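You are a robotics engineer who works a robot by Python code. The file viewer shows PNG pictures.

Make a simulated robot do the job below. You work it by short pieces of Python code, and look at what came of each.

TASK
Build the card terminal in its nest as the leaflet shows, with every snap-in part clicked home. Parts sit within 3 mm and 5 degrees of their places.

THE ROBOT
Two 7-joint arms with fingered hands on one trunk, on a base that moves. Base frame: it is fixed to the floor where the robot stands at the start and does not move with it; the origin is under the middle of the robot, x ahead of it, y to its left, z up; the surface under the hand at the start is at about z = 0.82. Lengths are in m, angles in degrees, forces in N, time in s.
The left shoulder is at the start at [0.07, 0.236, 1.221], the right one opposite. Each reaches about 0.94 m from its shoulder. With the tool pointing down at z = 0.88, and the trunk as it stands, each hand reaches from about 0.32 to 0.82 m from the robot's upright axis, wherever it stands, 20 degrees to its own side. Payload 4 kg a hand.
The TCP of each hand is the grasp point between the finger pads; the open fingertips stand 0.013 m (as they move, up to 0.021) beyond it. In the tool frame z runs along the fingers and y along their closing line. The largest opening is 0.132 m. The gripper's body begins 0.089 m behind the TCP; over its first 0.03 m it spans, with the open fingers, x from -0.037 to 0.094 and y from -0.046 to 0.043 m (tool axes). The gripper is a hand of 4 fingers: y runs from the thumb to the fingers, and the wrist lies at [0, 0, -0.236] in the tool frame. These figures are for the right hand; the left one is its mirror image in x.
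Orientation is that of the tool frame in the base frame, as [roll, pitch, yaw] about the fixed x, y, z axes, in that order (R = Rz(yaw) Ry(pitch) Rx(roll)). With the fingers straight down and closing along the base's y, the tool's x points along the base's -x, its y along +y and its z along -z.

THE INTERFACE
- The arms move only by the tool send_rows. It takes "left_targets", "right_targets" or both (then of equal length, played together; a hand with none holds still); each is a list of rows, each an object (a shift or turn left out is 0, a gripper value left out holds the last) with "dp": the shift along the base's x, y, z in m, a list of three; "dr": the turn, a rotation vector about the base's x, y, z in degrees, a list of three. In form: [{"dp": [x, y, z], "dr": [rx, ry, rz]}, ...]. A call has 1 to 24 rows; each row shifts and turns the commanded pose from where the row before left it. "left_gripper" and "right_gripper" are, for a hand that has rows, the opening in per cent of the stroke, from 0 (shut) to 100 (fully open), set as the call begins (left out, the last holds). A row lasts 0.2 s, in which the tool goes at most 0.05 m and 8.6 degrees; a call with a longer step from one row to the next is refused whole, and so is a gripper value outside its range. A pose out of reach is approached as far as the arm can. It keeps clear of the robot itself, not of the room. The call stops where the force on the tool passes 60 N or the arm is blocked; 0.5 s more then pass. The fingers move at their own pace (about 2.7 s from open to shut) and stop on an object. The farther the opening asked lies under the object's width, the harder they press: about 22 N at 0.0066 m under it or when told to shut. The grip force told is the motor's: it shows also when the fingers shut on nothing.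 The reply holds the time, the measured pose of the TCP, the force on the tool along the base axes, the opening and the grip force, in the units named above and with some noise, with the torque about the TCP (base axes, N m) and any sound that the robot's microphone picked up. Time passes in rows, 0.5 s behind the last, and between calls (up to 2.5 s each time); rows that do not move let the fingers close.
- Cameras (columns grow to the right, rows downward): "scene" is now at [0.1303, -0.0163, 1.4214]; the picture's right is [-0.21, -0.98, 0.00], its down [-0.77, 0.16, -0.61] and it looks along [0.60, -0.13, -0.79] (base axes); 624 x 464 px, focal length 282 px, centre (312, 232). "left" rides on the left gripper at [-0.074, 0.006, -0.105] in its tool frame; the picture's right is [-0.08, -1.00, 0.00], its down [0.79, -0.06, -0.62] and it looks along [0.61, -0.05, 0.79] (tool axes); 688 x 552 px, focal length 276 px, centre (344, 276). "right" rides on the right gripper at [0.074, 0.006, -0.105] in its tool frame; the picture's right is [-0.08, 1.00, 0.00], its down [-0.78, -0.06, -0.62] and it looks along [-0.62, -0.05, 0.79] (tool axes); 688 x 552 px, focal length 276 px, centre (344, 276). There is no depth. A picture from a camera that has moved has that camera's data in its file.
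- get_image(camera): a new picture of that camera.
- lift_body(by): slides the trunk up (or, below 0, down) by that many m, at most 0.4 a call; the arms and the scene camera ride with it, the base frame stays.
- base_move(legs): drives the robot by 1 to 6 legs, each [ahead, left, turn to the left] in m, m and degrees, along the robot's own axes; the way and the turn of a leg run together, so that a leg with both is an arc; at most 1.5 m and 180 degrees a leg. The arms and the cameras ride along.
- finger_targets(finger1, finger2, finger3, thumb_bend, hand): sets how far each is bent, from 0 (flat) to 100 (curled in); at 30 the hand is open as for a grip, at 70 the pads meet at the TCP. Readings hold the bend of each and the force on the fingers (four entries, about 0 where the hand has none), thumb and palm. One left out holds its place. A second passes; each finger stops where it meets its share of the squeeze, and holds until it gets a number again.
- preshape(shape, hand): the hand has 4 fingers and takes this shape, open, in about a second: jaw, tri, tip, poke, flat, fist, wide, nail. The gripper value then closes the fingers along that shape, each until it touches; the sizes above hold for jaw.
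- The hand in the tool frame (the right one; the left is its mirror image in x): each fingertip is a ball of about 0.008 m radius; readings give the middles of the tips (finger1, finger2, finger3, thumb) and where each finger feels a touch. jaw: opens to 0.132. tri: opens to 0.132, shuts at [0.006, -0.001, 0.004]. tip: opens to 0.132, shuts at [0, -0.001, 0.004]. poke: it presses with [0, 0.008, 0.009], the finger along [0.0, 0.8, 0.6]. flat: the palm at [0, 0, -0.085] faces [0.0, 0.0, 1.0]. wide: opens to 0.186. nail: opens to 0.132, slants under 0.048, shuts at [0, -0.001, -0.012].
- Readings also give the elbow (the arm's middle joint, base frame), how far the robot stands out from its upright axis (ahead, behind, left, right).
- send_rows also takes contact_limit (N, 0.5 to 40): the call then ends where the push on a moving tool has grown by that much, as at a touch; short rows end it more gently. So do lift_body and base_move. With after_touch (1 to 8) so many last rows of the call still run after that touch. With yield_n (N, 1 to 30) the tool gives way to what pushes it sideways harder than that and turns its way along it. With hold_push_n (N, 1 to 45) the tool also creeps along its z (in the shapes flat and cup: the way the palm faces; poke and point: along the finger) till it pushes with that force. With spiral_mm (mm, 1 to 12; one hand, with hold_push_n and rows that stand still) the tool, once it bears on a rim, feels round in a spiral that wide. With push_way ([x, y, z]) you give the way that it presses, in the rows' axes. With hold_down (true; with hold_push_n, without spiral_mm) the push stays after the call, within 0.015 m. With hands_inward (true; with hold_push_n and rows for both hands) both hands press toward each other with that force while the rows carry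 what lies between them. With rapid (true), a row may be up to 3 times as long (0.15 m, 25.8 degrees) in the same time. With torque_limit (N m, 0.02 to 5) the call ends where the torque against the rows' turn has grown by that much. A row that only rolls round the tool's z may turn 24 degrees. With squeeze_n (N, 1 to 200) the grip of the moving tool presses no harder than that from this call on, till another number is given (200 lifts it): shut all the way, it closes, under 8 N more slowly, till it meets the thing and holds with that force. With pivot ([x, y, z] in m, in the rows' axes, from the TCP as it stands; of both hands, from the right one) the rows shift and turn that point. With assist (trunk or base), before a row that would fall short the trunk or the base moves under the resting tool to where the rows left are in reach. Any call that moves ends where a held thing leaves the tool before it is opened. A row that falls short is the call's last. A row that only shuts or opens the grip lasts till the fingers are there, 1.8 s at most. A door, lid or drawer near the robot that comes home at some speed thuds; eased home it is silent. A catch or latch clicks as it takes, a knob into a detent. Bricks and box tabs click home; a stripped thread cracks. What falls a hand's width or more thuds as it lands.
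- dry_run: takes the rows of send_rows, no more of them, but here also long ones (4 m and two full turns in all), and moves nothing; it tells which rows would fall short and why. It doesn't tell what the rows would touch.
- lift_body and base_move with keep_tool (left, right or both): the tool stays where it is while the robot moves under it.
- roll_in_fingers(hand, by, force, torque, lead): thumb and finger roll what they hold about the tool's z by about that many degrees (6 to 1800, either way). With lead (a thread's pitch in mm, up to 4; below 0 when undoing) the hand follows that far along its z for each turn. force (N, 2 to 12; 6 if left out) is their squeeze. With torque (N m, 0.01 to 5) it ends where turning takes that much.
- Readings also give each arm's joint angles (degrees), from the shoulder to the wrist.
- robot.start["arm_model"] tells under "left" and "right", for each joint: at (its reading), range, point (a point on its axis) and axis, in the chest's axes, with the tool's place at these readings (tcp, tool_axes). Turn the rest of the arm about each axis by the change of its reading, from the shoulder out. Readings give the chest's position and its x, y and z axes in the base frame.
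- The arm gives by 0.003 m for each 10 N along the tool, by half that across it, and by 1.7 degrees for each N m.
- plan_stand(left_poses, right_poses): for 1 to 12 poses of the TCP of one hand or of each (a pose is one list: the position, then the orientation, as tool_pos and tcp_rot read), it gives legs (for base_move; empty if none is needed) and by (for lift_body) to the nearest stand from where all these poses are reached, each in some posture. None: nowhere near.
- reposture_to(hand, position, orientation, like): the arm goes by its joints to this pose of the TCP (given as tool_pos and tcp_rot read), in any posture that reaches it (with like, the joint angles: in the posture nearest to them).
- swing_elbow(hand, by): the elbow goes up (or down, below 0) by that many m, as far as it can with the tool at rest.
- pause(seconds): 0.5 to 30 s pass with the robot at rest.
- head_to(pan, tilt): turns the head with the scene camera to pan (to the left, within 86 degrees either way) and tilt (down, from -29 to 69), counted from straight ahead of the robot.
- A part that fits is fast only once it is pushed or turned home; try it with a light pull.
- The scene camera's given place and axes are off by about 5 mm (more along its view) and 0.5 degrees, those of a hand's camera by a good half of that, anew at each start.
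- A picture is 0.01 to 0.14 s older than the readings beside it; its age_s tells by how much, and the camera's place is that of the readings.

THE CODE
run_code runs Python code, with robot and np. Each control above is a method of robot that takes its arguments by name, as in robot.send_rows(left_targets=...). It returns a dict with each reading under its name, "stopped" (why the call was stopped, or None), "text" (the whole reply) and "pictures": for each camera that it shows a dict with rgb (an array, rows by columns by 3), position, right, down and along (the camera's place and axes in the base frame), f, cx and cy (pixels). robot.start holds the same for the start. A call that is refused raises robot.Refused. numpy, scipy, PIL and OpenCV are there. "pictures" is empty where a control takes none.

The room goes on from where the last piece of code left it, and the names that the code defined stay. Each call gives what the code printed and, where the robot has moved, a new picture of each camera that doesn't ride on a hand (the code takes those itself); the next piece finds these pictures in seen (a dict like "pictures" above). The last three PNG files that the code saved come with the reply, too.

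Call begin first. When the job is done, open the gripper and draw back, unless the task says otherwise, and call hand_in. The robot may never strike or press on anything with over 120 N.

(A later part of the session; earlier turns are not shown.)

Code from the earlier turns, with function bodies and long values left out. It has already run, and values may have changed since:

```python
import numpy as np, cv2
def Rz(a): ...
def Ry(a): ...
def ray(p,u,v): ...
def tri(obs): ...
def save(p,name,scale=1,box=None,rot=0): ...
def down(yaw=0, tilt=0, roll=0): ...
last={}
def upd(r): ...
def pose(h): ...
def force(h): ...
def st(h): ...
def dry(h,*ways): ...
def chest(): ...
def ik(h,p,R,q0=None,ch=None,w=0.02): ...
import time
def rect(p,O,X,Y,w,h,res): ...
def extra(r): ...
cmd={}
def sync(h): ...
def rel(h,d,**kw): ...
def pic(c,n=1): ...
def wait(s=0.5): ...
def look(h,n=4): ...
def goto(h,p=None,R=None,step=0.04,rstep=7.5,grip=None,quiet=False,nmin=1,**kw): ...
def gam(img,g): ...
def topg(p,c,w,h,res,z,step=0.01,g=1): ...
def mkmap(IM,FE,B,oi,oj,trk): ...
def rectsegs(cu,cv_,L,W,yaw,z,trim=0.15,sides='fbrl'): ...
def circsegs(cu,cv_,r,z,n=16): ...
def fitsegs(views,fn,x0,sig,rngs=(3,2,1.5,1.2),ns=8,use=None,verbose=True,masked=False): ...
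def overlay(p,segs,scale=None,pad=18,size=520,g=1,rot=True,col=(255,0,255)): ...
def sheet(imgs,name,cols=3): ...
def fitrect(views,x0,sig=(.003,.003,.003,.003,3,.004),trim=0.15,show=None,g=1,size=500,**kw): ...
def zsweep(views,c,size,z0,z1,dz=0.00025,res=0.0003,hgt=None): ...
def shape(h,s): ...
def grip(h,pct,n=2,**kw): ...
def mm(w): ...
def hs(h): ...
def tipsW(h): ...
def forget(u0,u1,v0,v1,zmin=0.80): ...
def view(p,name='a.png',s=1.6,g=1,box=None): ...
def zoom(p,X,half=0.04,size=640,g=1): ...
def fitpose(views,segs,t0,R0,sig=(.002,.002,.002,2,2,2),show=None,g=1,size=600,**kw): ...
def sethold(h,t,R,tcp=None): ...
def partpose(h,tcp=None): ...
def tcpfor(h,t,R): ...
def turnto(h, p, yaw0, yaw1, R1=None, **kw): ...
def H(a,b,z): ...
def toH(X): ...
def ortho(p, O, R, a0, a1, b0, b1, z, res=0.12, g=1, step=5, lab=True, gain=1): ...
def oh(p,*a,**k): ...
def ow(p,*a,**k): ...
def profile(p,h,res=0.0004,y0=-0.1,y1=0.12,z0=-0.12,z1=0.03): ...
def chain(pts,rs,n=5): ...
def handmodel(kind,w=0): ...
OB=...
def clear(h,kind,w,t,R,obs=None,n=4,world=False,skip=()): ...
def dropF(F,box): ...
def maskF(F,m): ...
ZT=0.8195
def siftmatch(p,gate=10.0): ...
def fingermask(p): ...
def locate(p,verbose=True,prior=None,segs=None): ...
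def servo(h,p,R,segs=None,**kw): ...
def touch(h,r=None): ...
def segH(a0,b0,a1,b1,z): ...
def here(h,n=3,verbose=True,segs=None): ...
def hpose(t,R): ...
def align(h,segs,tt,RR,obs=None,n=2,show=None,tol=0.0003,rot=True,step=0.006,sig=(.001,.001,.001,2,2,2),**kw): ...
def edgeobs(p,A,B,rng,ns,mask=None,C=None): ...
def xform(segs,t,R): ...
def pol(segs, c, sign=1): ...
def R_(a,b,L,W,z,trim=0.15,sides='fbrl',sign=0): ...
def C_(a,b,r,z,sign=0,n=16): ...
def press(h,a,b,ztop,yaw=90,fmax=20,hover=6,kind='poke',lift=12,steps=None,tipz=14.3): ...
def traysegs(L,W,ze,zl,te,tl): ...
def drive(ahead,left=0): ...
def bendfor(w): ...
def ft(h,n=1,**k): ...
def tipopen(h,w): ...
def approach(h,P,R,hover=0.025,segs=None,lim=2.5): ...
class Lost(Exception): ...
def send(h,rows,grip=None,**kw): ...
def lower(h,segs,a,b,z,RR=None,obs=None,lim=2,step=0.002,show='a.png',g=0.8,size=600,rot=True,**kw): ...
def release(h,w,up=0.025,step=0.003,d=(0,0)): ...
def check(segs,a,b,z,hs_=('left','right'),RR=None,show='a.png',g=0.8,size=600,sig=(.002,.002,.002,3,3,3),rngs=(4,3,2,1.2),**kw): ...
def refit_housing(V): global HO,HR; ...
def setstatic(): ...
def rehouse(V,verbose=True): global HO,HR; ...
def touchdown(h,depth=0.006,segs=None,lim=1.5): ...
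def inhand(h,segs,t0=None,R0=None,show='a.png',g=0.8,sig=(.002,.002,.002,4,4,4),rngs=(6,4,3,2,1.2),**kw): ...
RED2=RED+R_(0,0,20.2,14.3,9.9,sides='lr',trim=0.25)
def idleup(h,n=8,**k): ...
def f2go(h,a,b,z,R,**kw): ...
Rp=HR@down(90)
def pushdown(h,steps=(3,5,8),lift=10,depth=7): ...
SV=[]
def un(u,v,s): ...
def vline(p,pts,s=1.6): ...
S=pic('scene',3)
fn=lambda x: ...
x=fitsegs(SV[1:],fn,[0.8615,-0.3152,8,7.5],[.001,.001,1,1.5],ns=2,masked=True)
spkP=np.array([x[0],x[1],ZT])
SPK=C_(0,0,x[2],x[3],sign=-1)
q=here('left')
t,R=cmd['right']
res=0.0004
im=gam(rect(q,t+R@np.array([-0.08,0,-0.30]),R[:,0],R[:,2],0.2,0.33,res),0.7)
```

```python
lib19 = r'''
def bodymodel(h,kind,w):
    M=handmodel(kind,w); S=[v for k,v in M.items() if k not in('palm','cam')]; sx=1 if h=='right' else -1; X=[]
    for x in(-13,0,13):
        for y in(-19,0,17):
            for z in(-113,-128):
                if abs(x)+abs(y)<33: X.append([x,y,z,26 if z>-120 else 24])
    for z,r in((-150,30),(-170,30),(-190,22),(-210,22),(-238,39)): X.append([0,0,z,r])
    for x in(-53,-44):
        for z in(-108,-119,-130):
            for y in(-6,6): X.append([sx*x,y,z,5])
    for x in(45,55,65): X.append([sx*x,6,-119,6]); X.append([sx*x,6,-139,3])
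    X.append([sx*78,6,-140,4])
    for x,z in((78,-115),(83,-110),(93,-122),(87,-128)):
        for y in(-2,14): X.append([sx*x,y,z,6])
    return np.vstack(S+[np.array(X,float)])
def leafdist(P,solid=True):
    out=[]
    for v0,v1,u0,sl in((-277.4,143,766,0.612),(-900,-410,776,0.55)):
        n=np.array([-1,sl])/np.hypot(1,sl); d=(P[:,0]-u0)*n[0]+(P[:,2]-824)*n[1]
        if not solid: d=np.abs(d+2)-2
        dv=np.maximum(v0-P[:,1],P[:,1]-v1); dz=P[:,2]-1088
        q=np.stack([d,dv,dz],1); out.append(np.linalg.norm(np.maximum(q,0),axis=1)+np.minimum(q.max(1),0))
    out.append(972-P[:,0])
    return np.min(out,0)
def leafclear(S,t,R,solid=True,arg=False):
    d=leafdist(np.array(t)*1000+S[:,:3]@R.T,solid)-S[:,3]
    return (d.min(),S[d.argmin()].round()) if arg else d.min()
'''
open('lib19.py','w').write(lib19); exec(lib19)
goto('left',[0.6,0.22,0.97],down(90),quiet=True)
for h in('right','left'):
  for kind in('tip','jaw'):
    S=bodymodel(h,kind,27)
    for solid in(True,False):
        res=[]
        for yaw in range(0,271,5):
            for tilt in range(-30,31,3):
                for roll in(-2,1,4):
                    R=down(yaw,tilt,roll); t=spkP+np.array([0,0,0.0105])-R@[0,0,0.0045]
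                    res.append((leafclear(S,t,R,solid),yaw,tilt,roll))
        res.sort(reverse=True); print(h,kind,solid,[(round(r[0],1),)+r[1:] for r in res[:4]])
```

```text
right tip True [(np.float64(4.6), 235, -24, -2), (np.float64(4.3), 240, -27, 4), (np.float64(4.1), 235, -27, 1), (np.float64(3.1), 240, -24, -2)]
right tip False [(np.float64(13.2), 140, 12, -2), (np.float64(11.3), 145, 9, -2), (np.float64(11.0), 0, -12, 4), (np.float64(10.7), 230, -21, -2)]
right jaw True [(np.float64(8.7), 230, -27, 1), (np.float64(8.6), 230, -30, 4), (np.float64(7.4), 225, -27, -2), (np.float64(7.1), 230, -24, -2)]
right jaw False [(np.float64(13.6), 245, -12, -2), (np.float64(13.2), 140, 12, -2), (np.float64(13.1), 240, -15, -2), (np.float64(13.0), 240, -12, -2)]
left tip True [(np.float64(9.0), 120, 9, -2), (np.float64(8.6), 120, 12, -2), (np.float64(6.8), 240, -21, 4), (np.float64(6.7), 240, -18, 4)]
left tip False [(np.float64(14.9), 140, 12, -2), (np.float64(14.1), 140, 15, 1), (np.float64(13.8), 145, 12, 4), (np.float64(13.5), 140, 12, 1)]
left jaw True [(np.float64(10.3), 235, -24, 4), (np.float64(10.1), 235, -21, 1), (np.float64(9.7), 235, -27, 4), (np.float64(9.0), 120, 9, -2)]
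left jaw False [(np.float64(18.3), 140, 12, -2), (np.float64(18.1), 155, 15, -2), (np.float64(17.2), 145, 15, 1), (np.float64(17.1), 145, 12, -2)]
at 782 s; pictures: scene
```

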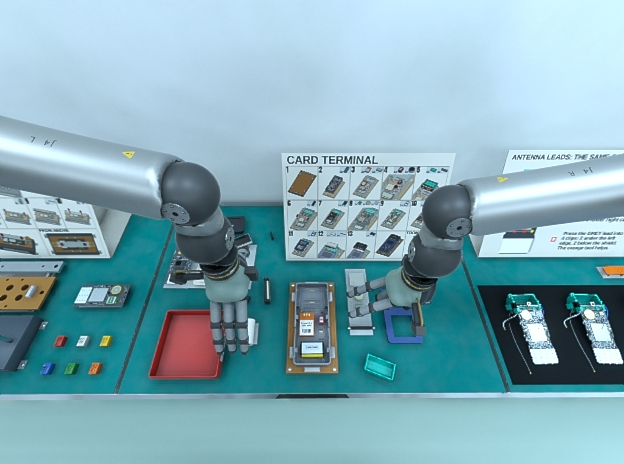

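```python
S=bodymodel('right','tip',27)
def posefor(x):  # u,v,z of tip midpoint, yaw,tilt,roll
    R=down(*x[3:]); return np.array(x[:3])/1e3-R@[0,0,0.0045],R
def clr(S,x,solid=False):
    t,R=posefor(x); P=t*1000+S[:,:3]@R.T
    return min((leafdist(P,solid)-S[:,3]).min(), (P[:,2]-S[:,3]).min()-819.5+9)
goal=np.array([861.7,-315.3,830.5,140,12,0])
rs=np.random.default_rng(1); best=None
from scipy.optimize import minimize
t0=time.time()
prev=goal.copy(); path=[goal]
for u in np.arange(851.7,700,-10):
    cand=[(clr(S,prev*[0,1,1,1,1,1]+[u,0,0,0,0,0]),prev*[0,1,1,1,1,1]+[u,0,0,0,0,0])]
    for k in range(500):
        x=prev+rs.uniform(-1,1,6)*[0,8,8,6,4,4]; x[0]=u; x[2]=max(x[2],835)
        cand.append((min(clr(S,x),clr(S,(x+prev)/2)),x))
    c,x=max(cand,key=lambda a:a[0]); prev=x; path.append(x); print(round(c,1),x.round(0))
print(time.time()-t0)
SL=bodymodel('left','tip',27)
for yaw in(115,120,125):
    print(yaw,[(tl,rl,round(leafclear(SL,*posefor([861.7,-315.3,830.5,yaw,tl,rl])),1)) for tl in(9,12) for rl in(-1,1)])
for ang,bu,bv,cz in((-45,0.254,0.03,1.28),(-55,0.254,0.03,1.28),(-60,0.254,0.067,1.25),(-70,0.254,0.067,1.28)):
    ch=(np.array([bu,bv,cz]),Rz(ang)); print(ang,[ [np.round(v,3) for v in ik('left',*posefor([u,-315.3,830.5,120,10,0]),[90,10,-115,60,-70,12,30],ch)] for u in(861.7,)])
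```

```text
11.3 [ 852. -321.  838.  146.   14.   -2.]
11.8 [ 842. -314.  835.  150.   18.   -2.]
10.6 [ 832. -316.  837.  155.   15.   -5.]
10.7 [ 822. -311.  838.  160.   16.   -9.]
10.4 [ 812. -318.  835.  165.   18.   -6.]
7.8 [ 802. -323.  835.  170.   21.   -6.]
2.6 [ 792. -330.  835.  171.   22.   -4.]
1.7 [ 782. -335.  835.  176.   25.   -7.]
2.6 [ 772. -342.  835.  182.   28.   -4.]
3.1 [ 762. -350.  835.  188.   32.   -6.]
3.1 [ 752. -347.  835.  194.   35.   -7.]
2.5 [ 742. -340.  836.  199.   38.   -8.]
-0.2 [ 732. -339.  836.  205.   36.  -10.]
-0.9 [ 722. -335.  835.  211.   33.   -8.]
-0.7 [ 712. -328.  835.  215.   32.  -10.]
-0.4 [ 702. -322.  835.  211.   36.   -9.]
7.966777086257935
115 [(9, -1, np.float64(4.7)), (9, 1, np.float64(1.6)), (12, -1, np.float64(3.9)), (12, 1, np.float64(0.6))]
120 [(9, -1, np.float64(8.3)), (9, 1, np.float64(5.6)), (12, -1, np.float64(7.3)), (12, 1, np.float64(4.1))]
125 [(9, -1, np.float64(4.4)), (9, 1, np.float64(3.2)), (12, -1, np.float64(6.3)), (12, 1, np.float64(5.1))]
-45 [[array([  84.071,   -3.973, -147.   ,   23.422,  -61.706,   49.679,   25.13 ]), np.float64(0.011), np.float64(0.0), array([ 0.679, -0.12 ,  1.22 ])]]
-55 [[array([  86.973,   13.882, -132.72 ,   36.527,  -69.278,   35.727,   21.807]), np.float64(0.0), np.float64(14.28), array([ 0.731, -0.133,  1.242])]]
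-60 [[array([  89.929,   16.437, -135.412,   35.889,  -70.739,   39.664,   22.428]), np.float64(0.0), np.float64(11.588), array([ 0.728, -0.128,  1.229])]]
-70 [[array([  89.088,   37.809, -124.828,   52.138,  -70.064,   24.974,   26.205]), np.float64(0.0), np.float64(13.936), array([ 0.778, -0.121,  1.259])]]
at 782 s; pictures: none, as the robot has not moved
```

```python
best=max((leafclear(bodymodel('left','tip',27),*posefor([861.7,-315.3,830.5,yaw,tl,rl])),yaw,tl,rl) for yaw in np.arange(117,126,1.) for tl in np.arange(8,14,1.) for rl in(-1,0)); print(best)
for rl in(-1,0,1): print(max((round(leafclear(SL,*posefor([861.7,-315.3,830.5,yaw,tl,rl])),1),yaw,tl,rl) for yaw in np.arange(117,126,1.) for tl in np.arange(8,14,1.)))
goto('right',[0.58,-0.18,1.05],down(60),quiet=True)
goto('left',[0.60,0.25,1.08],down(120),quiet=True)
r=upd(robot.base_move(legs=[[0,0,-65]])); extra(r); sync('left'); sync('right'); print(chest()[0],last['robot x, y, heading'],r['stopped'])
r=upd(robot.head_to(pan=35,tilt=45)); st('left'); st('right'); print(last['left_joint angles'])
dry('left',([0.64,-0.30,0.95],down(120,10,0)),([0.72,-0.315,0.85],down(120,10,0)),([0.8617,-0.315,0.85],down(120,10,0)),([0.8617,-0.315,0.835],down(120,10,0)))
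```

```text
(np.float64(8.592183179045286), np.float64(123.0), np.float64(13.0), -1)
(np.float64(8.6), np.float64(123.0), np.float64(13.0), -1)
(np.float64(7.6), np.float64(122.0), np.float64(11.0), 0)
(np.float64(6.4), np.float64(122.0), np.float64(10.0), 1)
   >> right hand out of reach, approached as far as the arm can: row 7 (row 7: joint 4, 5 at its end (1 is at the shoulder); short by 0.008 m and 3.0 degrees)
[0.2517 0.0639 1.3388] [0.2577, 0.0163, -77.2] None
left t=790.2 pos [ 0.5611 -0.1737  1.0794] rot [-0.3  0.2 54.8] F [ 0.4 -0.2  0.4] w 0.1851 gf 0.0 stop None
right t=790.2 pos [ 0.1751 -0.3372  1.0261] rot [  0.1   0.1 -15.9] F [ 0.7  0.6 -0.2] w 0.1153 gf 0.1 stop None
[120.6, 43.5, -111.8, 142.7, -72.6, 12.6, 36.8]
every row is in reach
left fingertips at the last pose, as now bent (base frame): [[0.673, -0.499, 0.851], [0.682, -0.52, 0.846], [0.687, -0.542, 0.844], [0.874, -0.458, 0.851]]
at 790 s; pictures: scene
```

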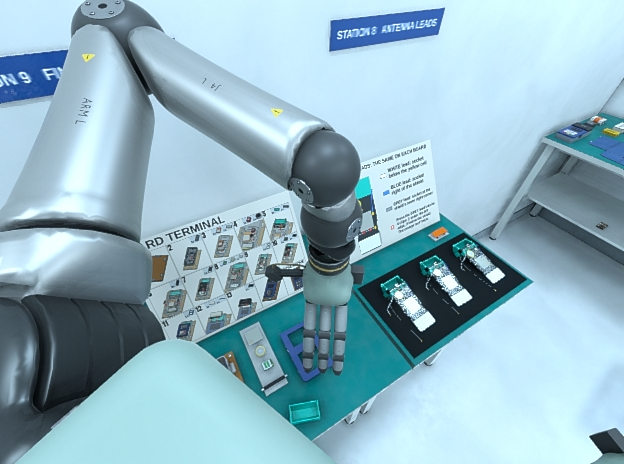

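```python
tipopen('left',27); send('left',[{'dp':[0,0,0]}],squeeze_n=20); idleup('left')
def spose(u,v,z): return posefor([u,v,z,122,10.5,0])
goto('left',[0.64,-0.30,0.95],down(122,10.5,0),quiet=True)
sg=xform(SPK,spkP,np.eye(3))
for u in(700,770,810,840,861.7):
    t,R=spose(u,-315.3,845); print(u,leafclear(SL,t,R,arg=True))
t,R=spose(700,-315.3,848); p=servo('left',t,R,step=0.02)
for u in(770,815):
    r=goto('left',*spose(u,-315.3,845),step=0.005,contact_limit=3,quiet=True); p=here('left')
    print(r['ok'],leafclear(SL,*p['true'],arg=True),last['left_elbow'])
    if not r['ok']: break
view(p,'a.png',g=0.9)
```

```text
idle z [-0.0131 -0.0141] calls 1
700 (np.float64(42.46800289524207), array([  0., -51., -42.,  10.]))
770 (np.float64(7.271196378914681), array([  0., -51., -42.,  10.]))
810 (np.float64(7.271196378914681), array([  0., -51., -42.,  10.]))
840 (np.float64(7.271196378914681), array([  0., -51., -42.,  10.]))
861.7 (np.float64(7.271196378914681), array([  0., -51., -42.,  10.]))
left loc: pts 9/15 edges 0 corr [-0.2  0.2 -0.3] sd [0.44 0.2  0.43] tcp [ 0.6992 -0.3158  0.8526] [  0.3 -10.6 121.7]
left loc: pts 15/35 edges 0 corr [ 0.7  0.2 -1.3] sd [0.2  0.1  0.21] tcp [ 0.7712 -0.3163  0.8498] [  0.1  -10.5  122.29]
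True (np.float64(7.2995667497652335), array([  0., -51., -42.,  10.])) [0.7222, -0.2712, 1.3083]
left loc: pts 18/35 edges 0 corr [ 0.3 -0.1  0.1] sd [0.11 0.1  0.18] tcp [ 0.8154 -0.3166  0.8499] [  0.1 -10.5 122.3]
True (np.float64(7.600491671772659), array([  0., -51., -42.,  10.])) [0.7177, -0.2753, 1.2955]
at 809 s; pictures: scene, a.png
```

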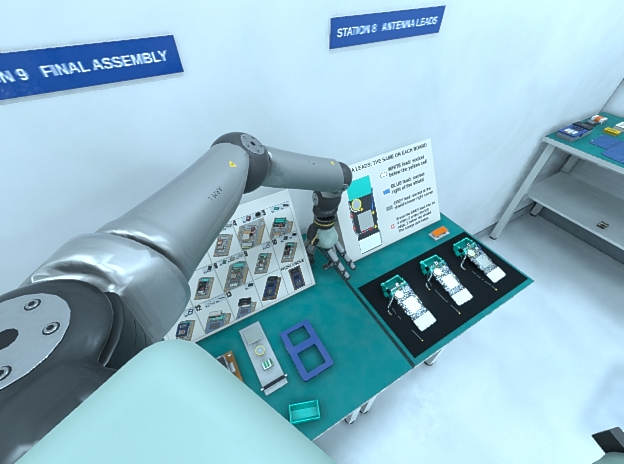

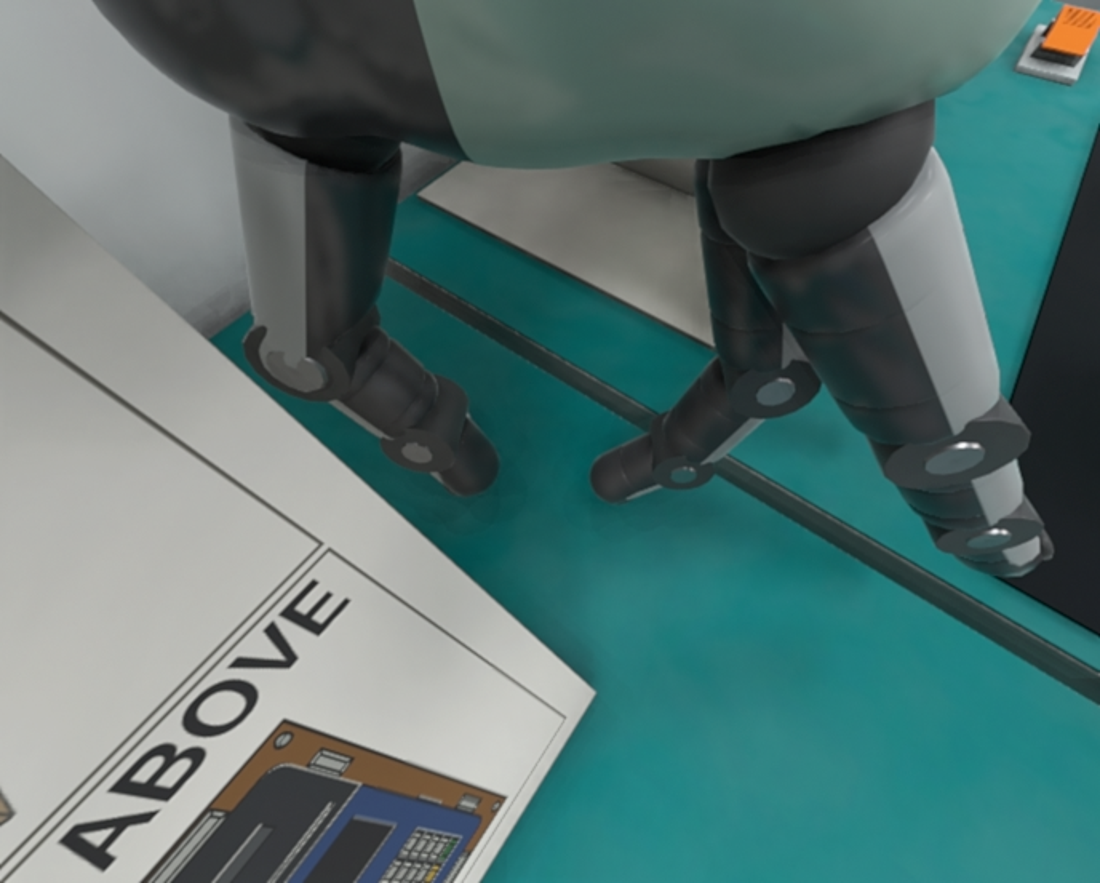

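```python
ims=[]
for u in(840,861.7):
    r=goto('left',*spose(u,-315.3,844),step=0.003,contact_limit=2.5,quiet=True); p=here('left',segs=sg)
    print(r['ok'],leafclear(SL,*p['true'],arg=True),force('left')); ims.append(gam(p['rgb'],0.9)[::-1,::-1])
    if not r['ok']: break
sheet(ims,'a.png')
```

```text
left loc: pts 1/11 edges 17 corr [ 0.6  0.1 -0.1] sd [0.17 0.13 0.35] tcp [ 0.8406 -0.3155  0.8481] [ -0.11 -10.2  121.81]
True (np.float64(6.8046350005501495), array([  0., -51., -42.,  10.])) [ 0.8095 -0.4414 -0.6   ]
left loc: pts 0/0 edges 20 corr [ 0.8  0.2 -0. ] sd [0.26 0.22 0.73] tcp [ 0.8605 -0.3162  0.8486] [  0.1 -10.6 121.8]
True (np.float64(7.670625586896335), array([  0., -51., -42.,  10.])) [-0.0562 -0.2164 -0.5   ]
at 815 s; pictures: scene, a.png
```

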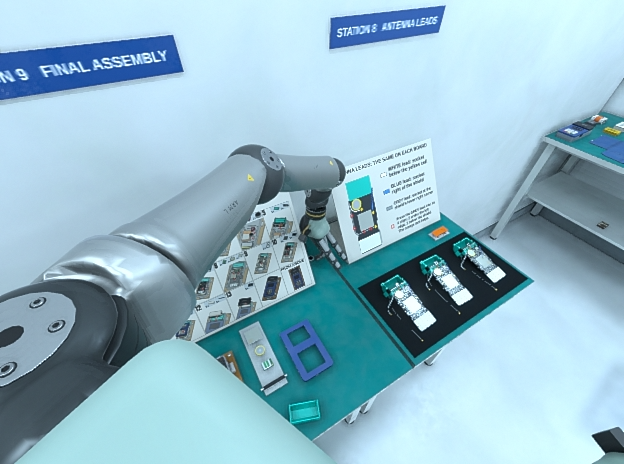

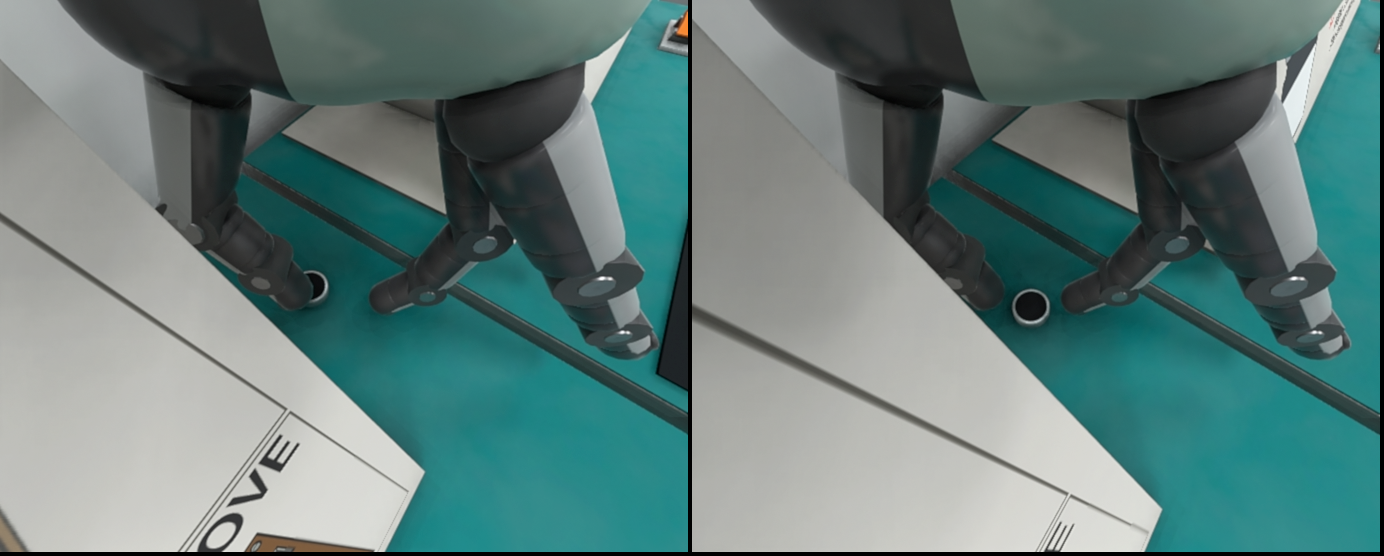

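```python
r=goto('left',*spose(861.7,-315.3,833.5),step=0.002,contact_limit=2,quiet=True); p=here('left',segs=sg); print(r['ok'])
r=goto('left',*spose(861.7,-315.3,833),step=0.002,contact_limit=2,quiet=True)
p=touchdown('left',segs=sg)
t,R=cmd['left']; print('speaker top in tool',R.T@(spkP+[0,0,0.0073]-t)*1e3,leafclear(SL,t,R,arg=True)); hs('left')
sheet([overlay(p,sg,pad=45,size=700)],'a.png')
```

```text
left loc: pts 0/0 edges 19 corr [ 0.2 -0.1 -0.2] sd [0.25 0.22 0.73] tcp [ 0.863  -0.3161  0.8369] [  0.2 -10.7 122.3]
True
   >> stopped in row 7 (left hand): the force on the tool changed by as much as was asked; the commanded pose now lies on the row's line, as far along as the tool got
stopped
    ['left_touch: [-, [0.0055, 0.0214, 0.0141], -, [0.0059, -0.0252, 0.0139]]']
   tcp above bench 15.6
speaker top in tool [0.3163 0.2019 8.3692] (np.float64(8.000146273950406), array([  0., -51., -42.,  10.]))
    left fingers w 0.1156 gf 0.5 ff [0.1, 0.5, 0.1, 0.0, 0.3, 0.0] tips [[-23.0, 104.4, -14.4], [0.0, 21.0, 4.9], [22.3, 105.7, -14.1], [0.4, -23.1, 2.4]]
at 820 s; pictures: scene, a.png
```

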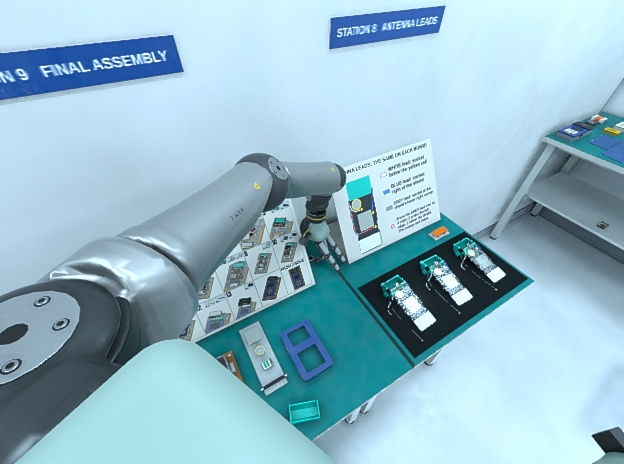

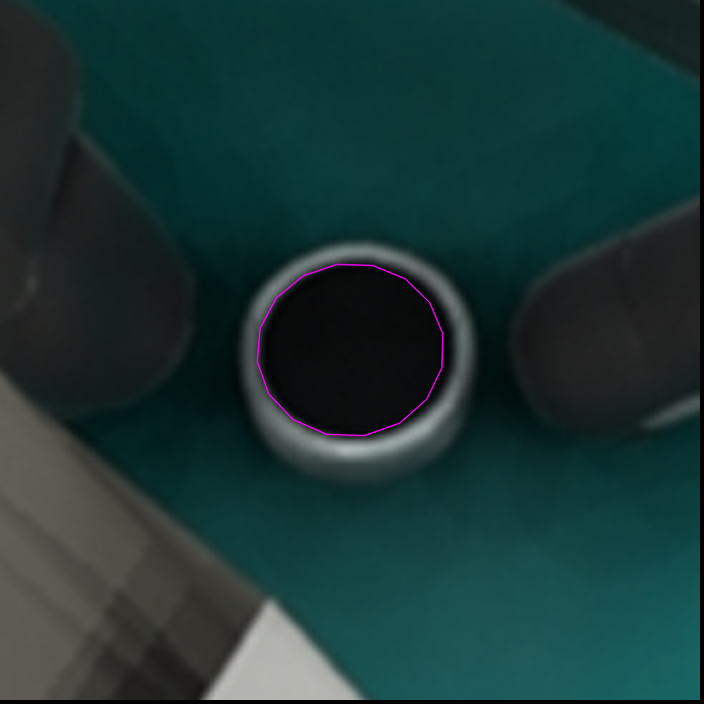

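```python
r=grip('left',0,8,squeeze_n=2.5); hs('left'); touch('left')
rel('left',[0,0,0.0015],step=0.001,quiet=True); hs('left'); touch('left')
ims=[]
p=look('left',3); ims.append(p['rgb'][::-1,::-1][170:400,220:460])
try:
    for k in range(3):
        r=rel('left',[-0.05,0,0],step=0.004,contact_limit=3,quiet=True); hs('left'); touch('left')
        p=here('left'); ims.append(p['rgb'][::-1,::-1][170:400,220:460])
        if not r['ok']: break
except Lost as e: print('LOST')
sheet([cv2.resize(gam(i,0.7),None,fx=2,fy=2,interpolation=cv2.INTER_CUBIC) for i in ims],'a.png',2)
```

```text
left tip w 0.0152 gf 1.6 ff [0.1, 2.0, 0.0, 0.0, 2.5, 0.1] tips [[-23.1, 95.2, -5.5], [-0.5, 14.5, 5.3], [23.1, 94.0, -6.5], [-0.1, -16.7, 4.1]]
    ['left_mean force: [0.33, 0.14, 1.09]', 'left_touch: [-, [0.0004, 0.0087, 0.0081], -, [0.0007, -0.0103, 0.0087]]']
    left tip w 0.0141 gf 2.5 ff [0.0, 1.2, 0.1, 0.0, 1.3, 0.0] tips [[-22.8, 92.8, -5.4], [0.1, 13.9, 5.4], [22.9, 93.7, -3.5], [0.1, -15.4, 2.8]]
    ['left_touch: [-, [0.0, 0.0083, 0.0101], -, [0.0007, -0.0097, 0.0085]]']
    left tip w 0.0126 gf 2.9 ff [0.1, 0.7, 0.0, 0.0, 2.6, 0.1] tips [[-22.8, 92.8, -5.4], [-0.3, 10.7, 3.5], [22.9, 93.7, -3.5], [-0.6, -15.0, 2.5]]
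    ['left_touch: [-, [0.0014, 0.0062, 0.0101], -, [0.002, -0.0122, 0.0096]]']
left loc: pts 8/27 edges 0 corr [0.3 0.8 0.1] sd [0.18 0.13 0.24] tcp [ 0.8118 -0.3155  0.8382] [ -0.7 -10.4 121.9]
   >> stopped in row 9 (left hand): the force on the tool changed by as much as was asked; the commanded pose now lies on the row's line, as far along as the tool got
    left tip w 0.0077 gf 2.5 ff [0.0, 0.8, 0.1, 0.0, 3.5, 0.0] tips [[-22.8, 92.8, -5.4], [-0.3, 9.0, 4.0], [22.9, 93.7, -3.5], [-0.1, -11.1, 3.5]]
    ['left_touch: [-, [0.0035, 0.0072, 0.0119], -, [0.0027, -0.0107, 0.0113]]']
left loc: pts 11/24 edges 0 corr [ 0.1 -0.3  0.2] sd [0.16 0.09 0.18] tcp [ 0.782  -0.3159  0.8392] [ -0.6  -10.51 121.8 ]
at 830 s; pictures: scene, a.png
```

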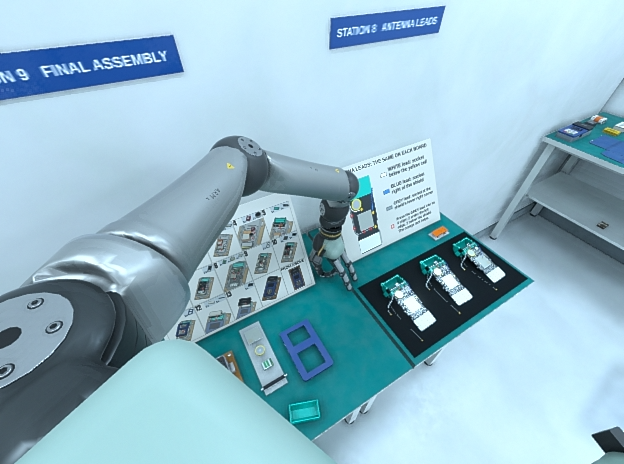

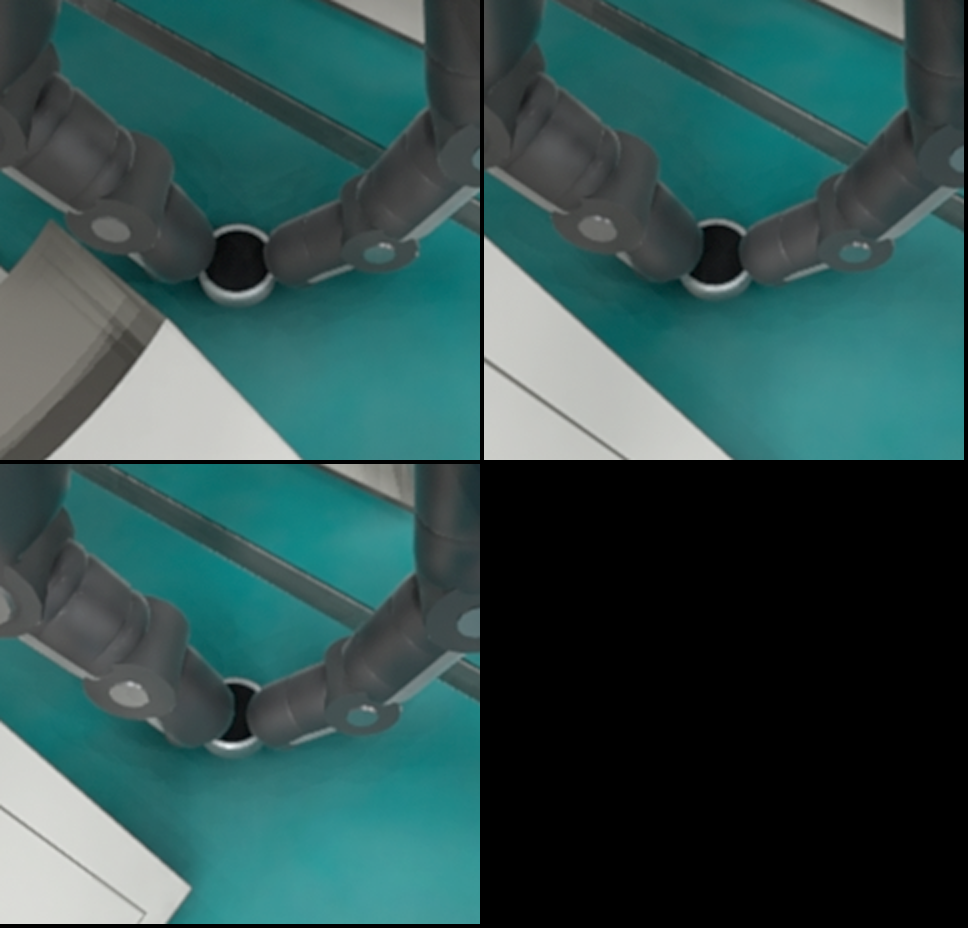

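```python
r=grip('left',mm(30),5); hs('left')
rel('left',[-0.01,0,0.02],step=0.004,contact_limit=3,quiet=True)
rel('left',[-0.04,0,0.01],step=0.008,contact_limit=3,quiet=True)
p=here('left'); save(ow(p,750,820,-350,-280,826.8,res=0.15,g=0.9),'a.png')
goto('left',[0.64,-0.28,0.95],down(110),quiet=True)
goto('left',[0.60,-0.17,1.05],down(60),quiet=True)
r=upd(robot.base_move(legs=[[0,0,65]])); extra(r); sync('left'); sync('right'); print(chest()[0],last['robot x, y, heading'],r['stopped'])
r=upd(robot.head_to(pan=0,tilt=55)); st('left'); st('right')
```

```text
left tip w 0.0294 gf 0.0 ff [0.0, 0.0, 0.0, 0.0, 0.1, 0.1] tips [[-23.2, 102.3, -11.6], [-0.3, 23.5, 5.2], [23.6, 102.1, -12.3], [0.0, -24.7, 4.4]]
left loc: pts 28/47 edges 0 corr [ 0.4 -0.1 -0. ] sd [0.2  0.09 0.18] tcp [ 0.7345 -0.3153  0.8669] [ -0.5  -10.61 121.89]
[0.2531 0.0682 1.3381] [0.2591, 0.0172, -12.1] None
left t=844.5 pos [0.6126 0.2843 1.0499] rot [  0.1   0.2 125.2] F [ 0.2  0.1 -0.3] w 0.0297 gf 0.0 stop None
right t=844.5 pos [ 0.5854 -0.1687  1.0275] rot [ 0.1  0.  49.2] F [-1.1  0.9  0.8] w 0.1153 gf 0.0 stop None
at 845 s; pictures: scene, a.png
```

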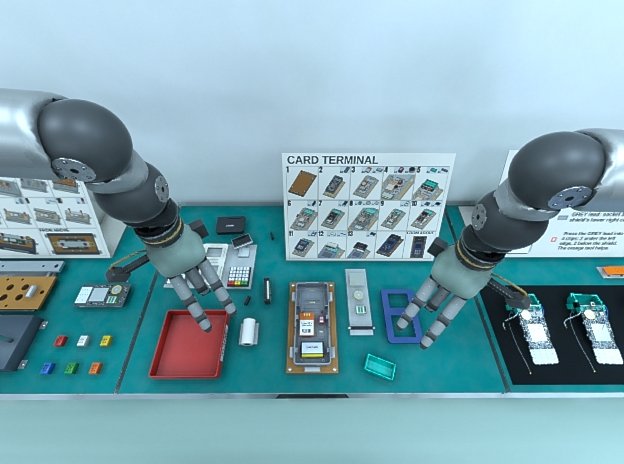

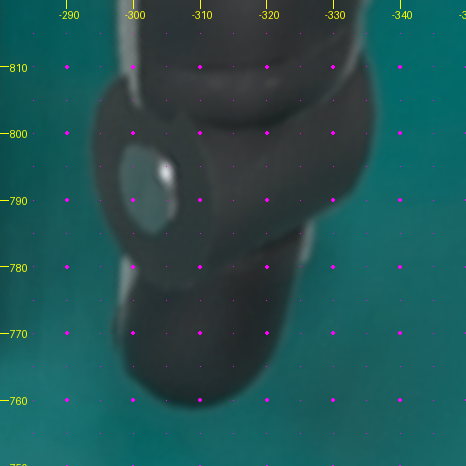

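```python
shape('left','jaw'); shape('left','wide')
goto('right',[0.62,-0.05,0.97],down(90),quiet=True)
goto('left',[0.62,0.10,0.98],down(90,-45),quiet=True)
goto('left',[0.62,0.0,0.972],down(90,-45),quiet=True,step=0.02,contact_limit=4)
here('right')
ims=[]
def profile2(p,h,res=0.00011):
    t,R=cmd[h]; y0,y1,z0,z1=-0.04,0.04,-0.028,0.02
    im=gam(rect(p,t+R@np.array([0,y0,z0]),R[:,1],R[:,2],y1-y0,z1-z0,res),0.6)
    for y in np.arange(y0,y1,0.005):
        for z in np.arange(-0.025,z1,0.005):
            cv2.circle(im,(int((y-y0)/res),int((z-z0)/res)),4 if abs(y)+abs(z)<1e-6 else 1,(255,0,255),-1)
    return im
for s,ws in(('nail',(30,20,10)),('tip',(20,))):
    shape('right','jaw'); shape('right',s)
    for w in ws:
        grip('right',mm(w),9); hs('right'); q=here('left',6,False); ims.append(profile2(q,'right'))
sheet(ims,'a.png',2)
```

```text
right loc: pts 496/566 edges 41 corr [ 0.2 -0.2 -0.2] sd [0.09 0.11 0.12] tcp [ 0.6201 -0.0496  0.9697] [ 0.04 -0.07 90.04]
    right nail w 0.0315 gf 0.1 ff [0.1, 0.0, 0.0, 0.1, 0.0, 0.0] tips [[22.2, 101.2, -11.7], [-0.2, 22.5, -10.4], [-22.4, 102.2, -12.3], [0.1, -24.8, -12.4]]
    right nail w 0.0195 gf 0.0 ff [0.0, 0.0, 0.0, 0.0, 0.0, 0.0] tips [[22.2, 101.2, -11.7], [-0.1, 18.0, -11.2], [-22.3, 103.3, -11.8], [-0.6, -19.3, -12.2]]
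    right nail w 0.0106 gf 0.1 ff [0.0, 0.0, 0.1, 0.0, 0.0, 0.1] tips [[22.5, 102.9, -11.6], [0.3, 13.3, -11.4], [-22.4, 101.5, -11.9], [0.4, -14.1, -13.0]]
    right tip w 0.0211 gf 0.1 ff [0.0, 0.0, 0.1, 0.0, 0.1, 0.1] tips [[23.0, 98.6, -8.2], [0.4, 17.7, 5.3], [-23.4, 101.3, -9.8], [-0.1, -19.8, 2.9]]
at 874 s; pictures: scene, a.png
```

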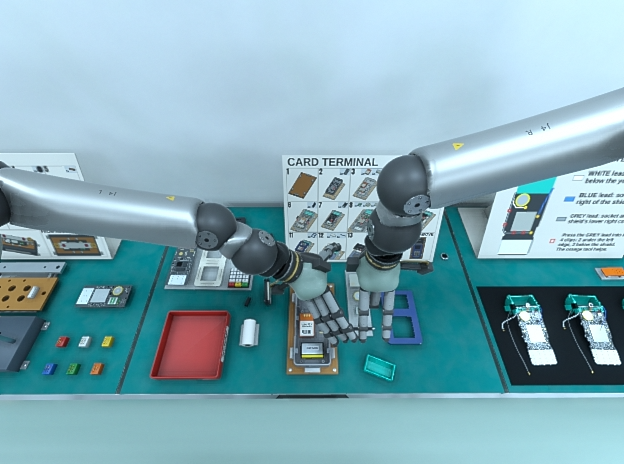

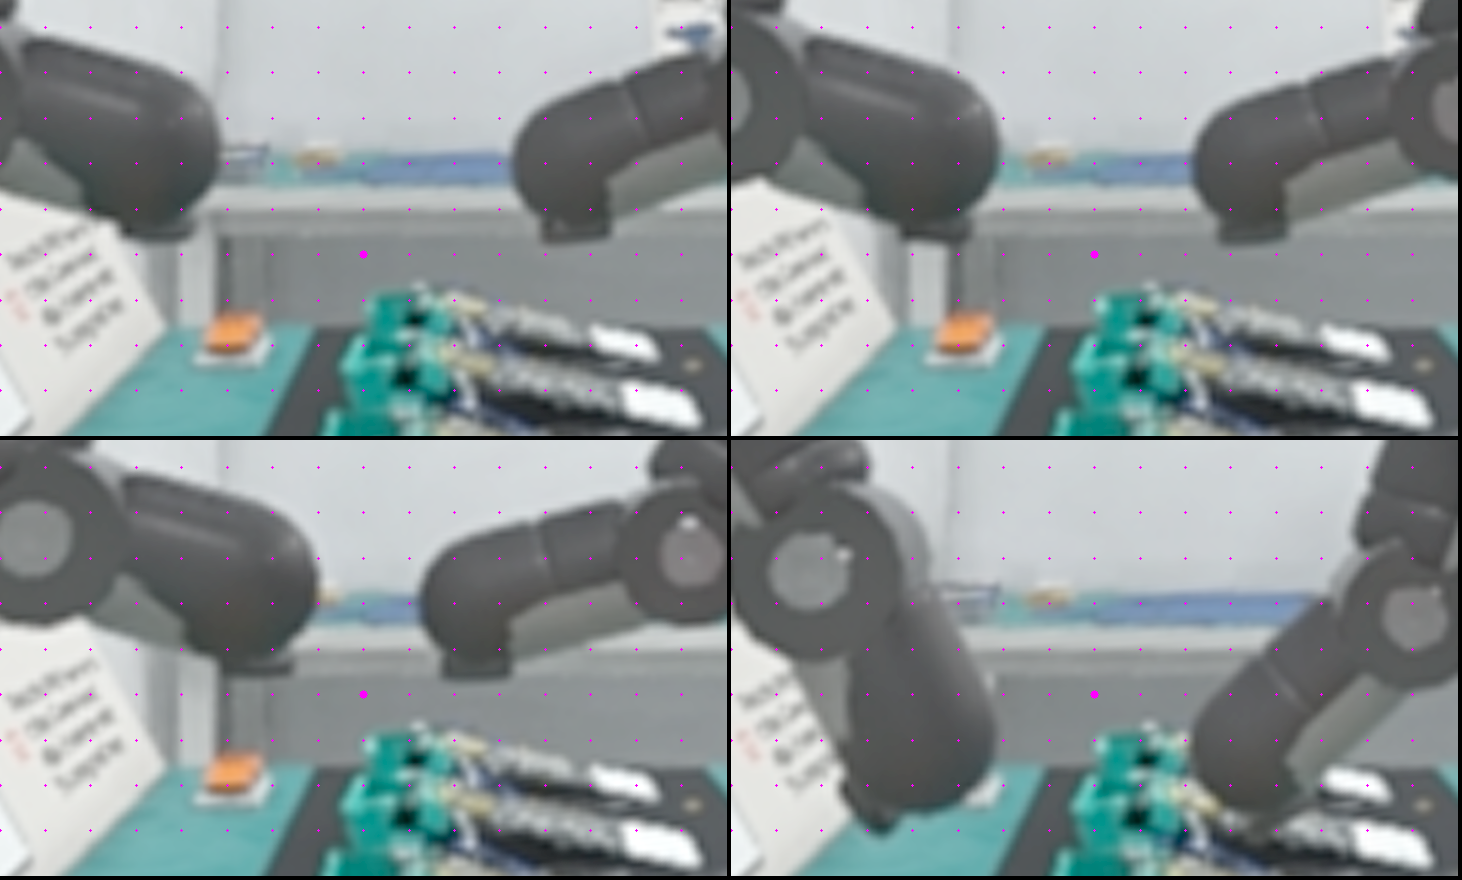

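```python
goto('left',[0.60,0.20,0.97],down(90),quiet=True)
shape('right','jaw'); shape('right','nail'); grip('right',mm(30),9); hs('right')
SR=bodymodel('right','tip',40)
print(leafclear(SR,[0.783,-0.316,0.818],down(90),arg=True))
goto('right',[0.70,-0.31,0.90],down(45),quiet=True); p1=here('right')
goto('right',[0.76,-0.315,0.87],down(90),quiet=True); p2=here('right')
goto('right',[0.783,-0.316,0.85],down(90),quiet=True,contact_limit=3); p3=here('right')
sheet([ow(p,750,820,-350,-280,826.8,res=0.15,g=0.9) for p in(p1,p2,p3)],'a.png')
```

```text
right nail w 0.032 gf 0.0 ff [0.0, 0.0, 0.0, 0.0, 0.0, 0.0] tips [[23.1, 100.8, -9.3], [-0.1, 23.9, -10.8], [-23.1, 102.6, -12.0], [-0.1, -25.0, -12.4]]
(np.float64(9.885825464112003), array([ -13.,  -19., -113.,   26.]))
right loc: pts 161/208 edges 0 corr [ 0.9  0.8 -0.1] sd [0.24 0.18 0.19] tcp [ 0.6995 -0.3104  0.8993] [ 0.08  0.11 45.1 ]
right loc: pts 31/37 edges 0 corr [ 0.5 -0.5 -1.1] sd [0.21 0.48 0.27] tcp [ 0.7597 -0.3145  0.8701] [-0.09 -0.2  89.99]
right loc: pts 1/1 edges 0 corr [-0.2 -0.6  0.1] sd [0.47 0.2  0.69] tcp [ 0.7825 -0.3162  0.8503] [ 0.   0.3 90. ]
at 889 s; pictures: scene, a.png
```

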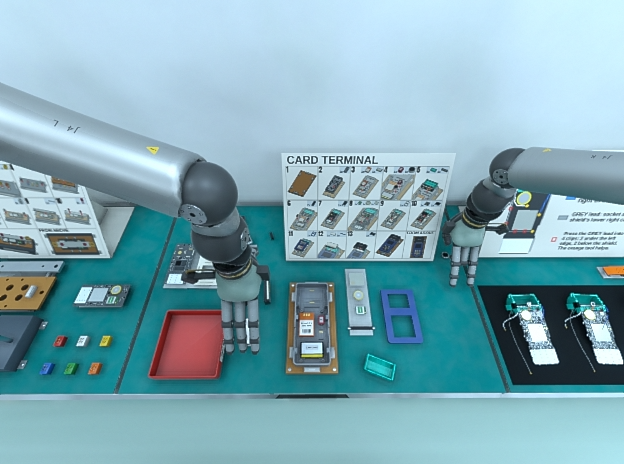

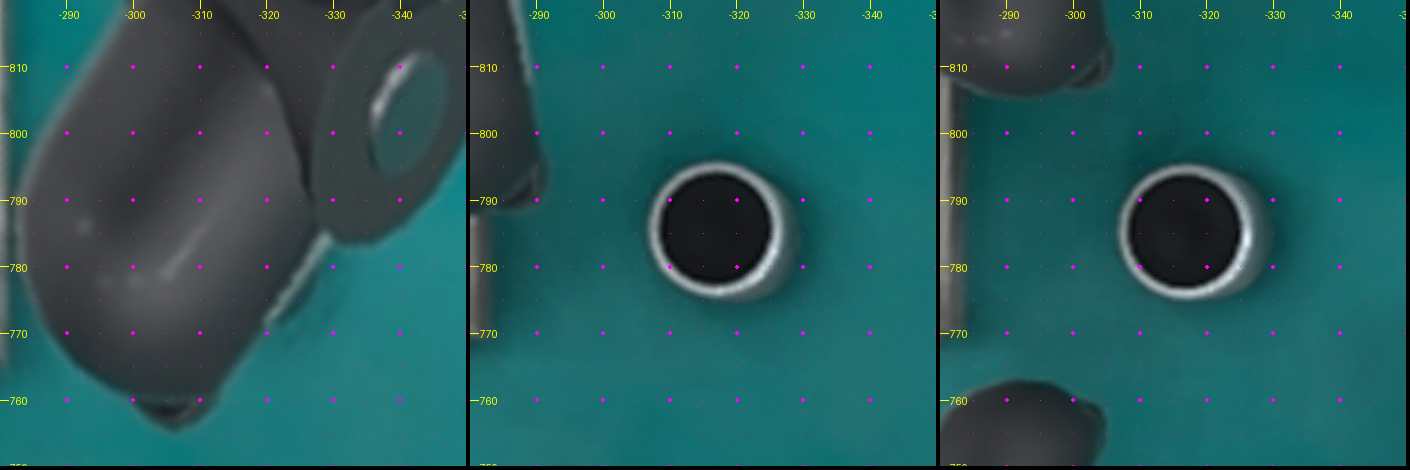

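```python
fn=lambda x:xform(C_(0,0,x[2],7.3,sign=-1),np.array([x[0],x[1],ZT]),np.eye(3))
x=fitsegs([p2,p3],fn,[0.7855,-0.317,8.5],[.001,.001,1],ns=2); spkP=np.array([x[0],x[1],ZT]); SPK=C_(0,0,x[2],7.3,sign=-1); sg=xform(SPK,spkP,np.eye(3))
p,ok=approach('right',spkP+[0,0,0.0015],down(90),segs=sg,hover=0.015)
goto('right',spkP+[0,0,0.001],down(90),quiet=True)
r=send('right',[{'dp':[0,0,0]}]*4,hold_push_n=3); sync('right'); hs('right'); touch('right',r)
p=here('right',segs=sg); t,R=cmd['right']; print('speaker top in tool',R.T@(spkP+[0,0,0.0073]-t)*1e3)
r=send('right',[{'dp':[0,0,0]}]*8,0,hold_push_n=3,squeeze_n=5); sync('right'); hs('right'); touch('right',r)
p=here('right',segs=sg); sethold('right',spkP,np.eye(3))
rel('right',[0,0,0.012],step=0.006); hs('right'); touch('right')
p=inhand('right',SPK,sig=(.001,.001,.001,0,0,0),ns=2,pad=40) if 0 else here('right')
q=zoom(p,cmd['right'][0],0.03,700,0.7); save(q,'a.png')
```

```text
fit [ 0.78541 -0.31678  8.66043] sd [0.00006 0.00004 0.0347 ] med|r| 0.24 n=64
right loc: pts 1/1 edges 48 corr [ 0.6 -0.2 -1.3] sd [0.07 0.17 0.27] tcp [ 0.7851 -0.3175  0.8373] [ 0.1  0.1 90. ]
approach ok True err [ 0.18 -0.22  0.11] sd [0.06 0.29 0.41]
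    right nail w 0.032 gf 0.1 ff [0.1, 0.0, 0.1, 0.0, 0.1, 0.0] tips [[23.1, 100.8, -9.3], [-0.1, 23.9, -10.8], [-23.1, 102.6, -12.0], [-0.1, -25.0, -12.4]]
    right nail w 0.032 gf 0.0 ff [0.6, 0.2, 0.1, 0.1, 0.0, 0.1] tips [[23.1, 100.8, -9.3], [-0.1, 23.9, -10.8], [-23.1, 102.6, -12.0], [-0.2, -24.8, -11.8]]
    ['right_mean force: [0.28, 0.39, 0.34]', 'right_touch: [[0.0236, 0.1009, -0.0032], -, -, -]']
right loc: pts 0/0 edges 48 corr [-0.2  0.6 -0.1] sd [0.06 0.29 0.39] tcp [ 0.7849 -0.3163  0.8167] [-0.2  0.  90. ]
speaker top in tool [  0.51    -0.5684 -10.1289]
    right nail w 0.0149 gf 4.9 ff [2.2, 4.4, 3.3, 0.0, 4.0, 0.0] tips [[23.0, 94.5, -5.4], [0.2, 14.5, -10.4], [-22.3, 95.7, -5.6], [-0.1, -19.0, -12.8]]
    ['right_mean force: [-1.76, 0.41, 4.38]', 'right_touch: [[0.0229, 0.095, 0.0], [-0.0002, 0.0082, -0.0109], [-0.023, 0.095, -0.0004], [-0.0002, -0.0118, -0.0102]]']
right loc: pts 0/1 edges 20 corr [-0.2 -1.3 -1. ] sd [0.15 0.45 0.57] tcp [ 0.7839 -0.3169  0.8196] [ 0.6 -0.  90. ]
right t=900.6 pos [ 0.7839 -0.3162  0.8294] rot [-0.2  0.  89.9] F [ 0.4 -0.4 -0.7] w 0.0142 gf 5.3 stop None
    right nail w 0.0142 gf 5.3 ff [0.0, 3.5, 0.1, 0.0, 3.4, 0.0] tips [[22.7, 89.3, -2.1], [-0.7, 13.0, -11.7], [-22.6, 90.6, -2.1], [-0.1, -18.4, -12.6]]
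    ['right_touch: [-, [0.0001, 0.0065, -0.0092], -, [0.0012, -0.0122, -0.0056]]']
right loc: pts 1/2 edges 0 corr [ 0.2 -1.  -0.2] sd [0.51 0.2  0.65] tcp [ 0.7841 -0.317   0.829 ] [-0.2  -0.   89.91]
at 901 s; pictures: scene, a.png
```

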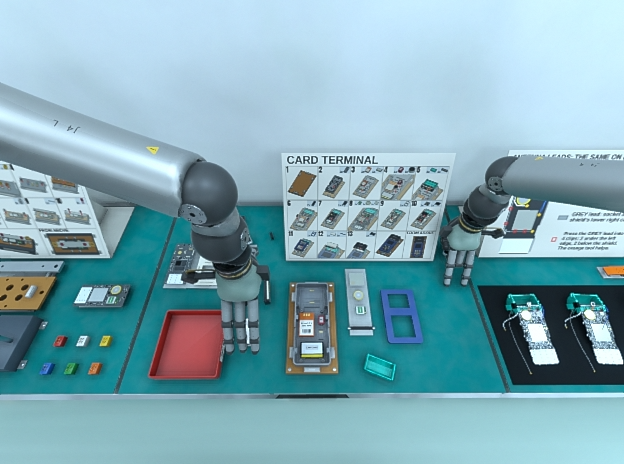

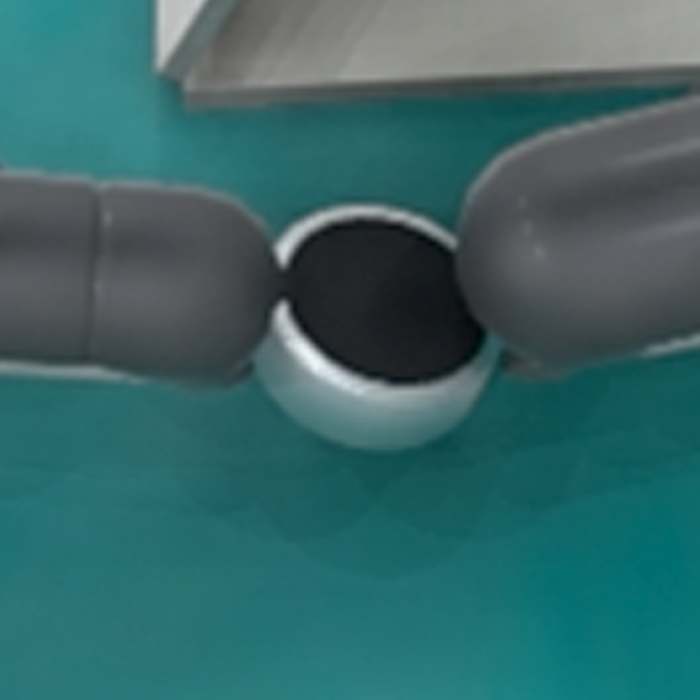

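```python
wait(3); hs('right'); touch('right')
p=here('right',4,False); t,R=cmd['right']
c0=t+R@np.array([0,-0.0025,-0.0075]); R0_=Ry(15)
SPKc=C_(0,0,8.6,0,sign=-1)
t1,R1=fitpose([p],SPKc,c0,R0_,sig=(.002,.002,.001,10,10,0),rngs=(6,4,3,2,1.2),ns=2)
print(R.T@(t1-t)*1e3)
sheet([overlay(p,xform(SPKc,t1,R1),pad=30,size=600,g=0.7)],'a.png')
```

```text
right nail w 0.0142 gf 5.0 ff [0.1, 3.4, 0.1, 0.1, 3.4, 0.0] tips [[22.7, 89.3, -2.1], [-0.7, 13.0, -11.7], [-22.6, 90.6, -2.1], [-0.1, -18.4, -12.6]]
    ['right_mean force: [-0.06, 0.02, -0.16]', 'right_touch: [-, [-0.0004, 0.0067, -0.0087], -, [0.0007, -0.0125, -0.0053]]']
pose [ 0.787  -0.3172  0.8366] [ 0.38 14.67  0.1 ] moved [ 0.45 -0.26  0.14] [ 0.36 -0.33  0.  ]
[ 0.2618 -2.9478 -7.635 ]
at 905 s; pictures: scene, a.png
```

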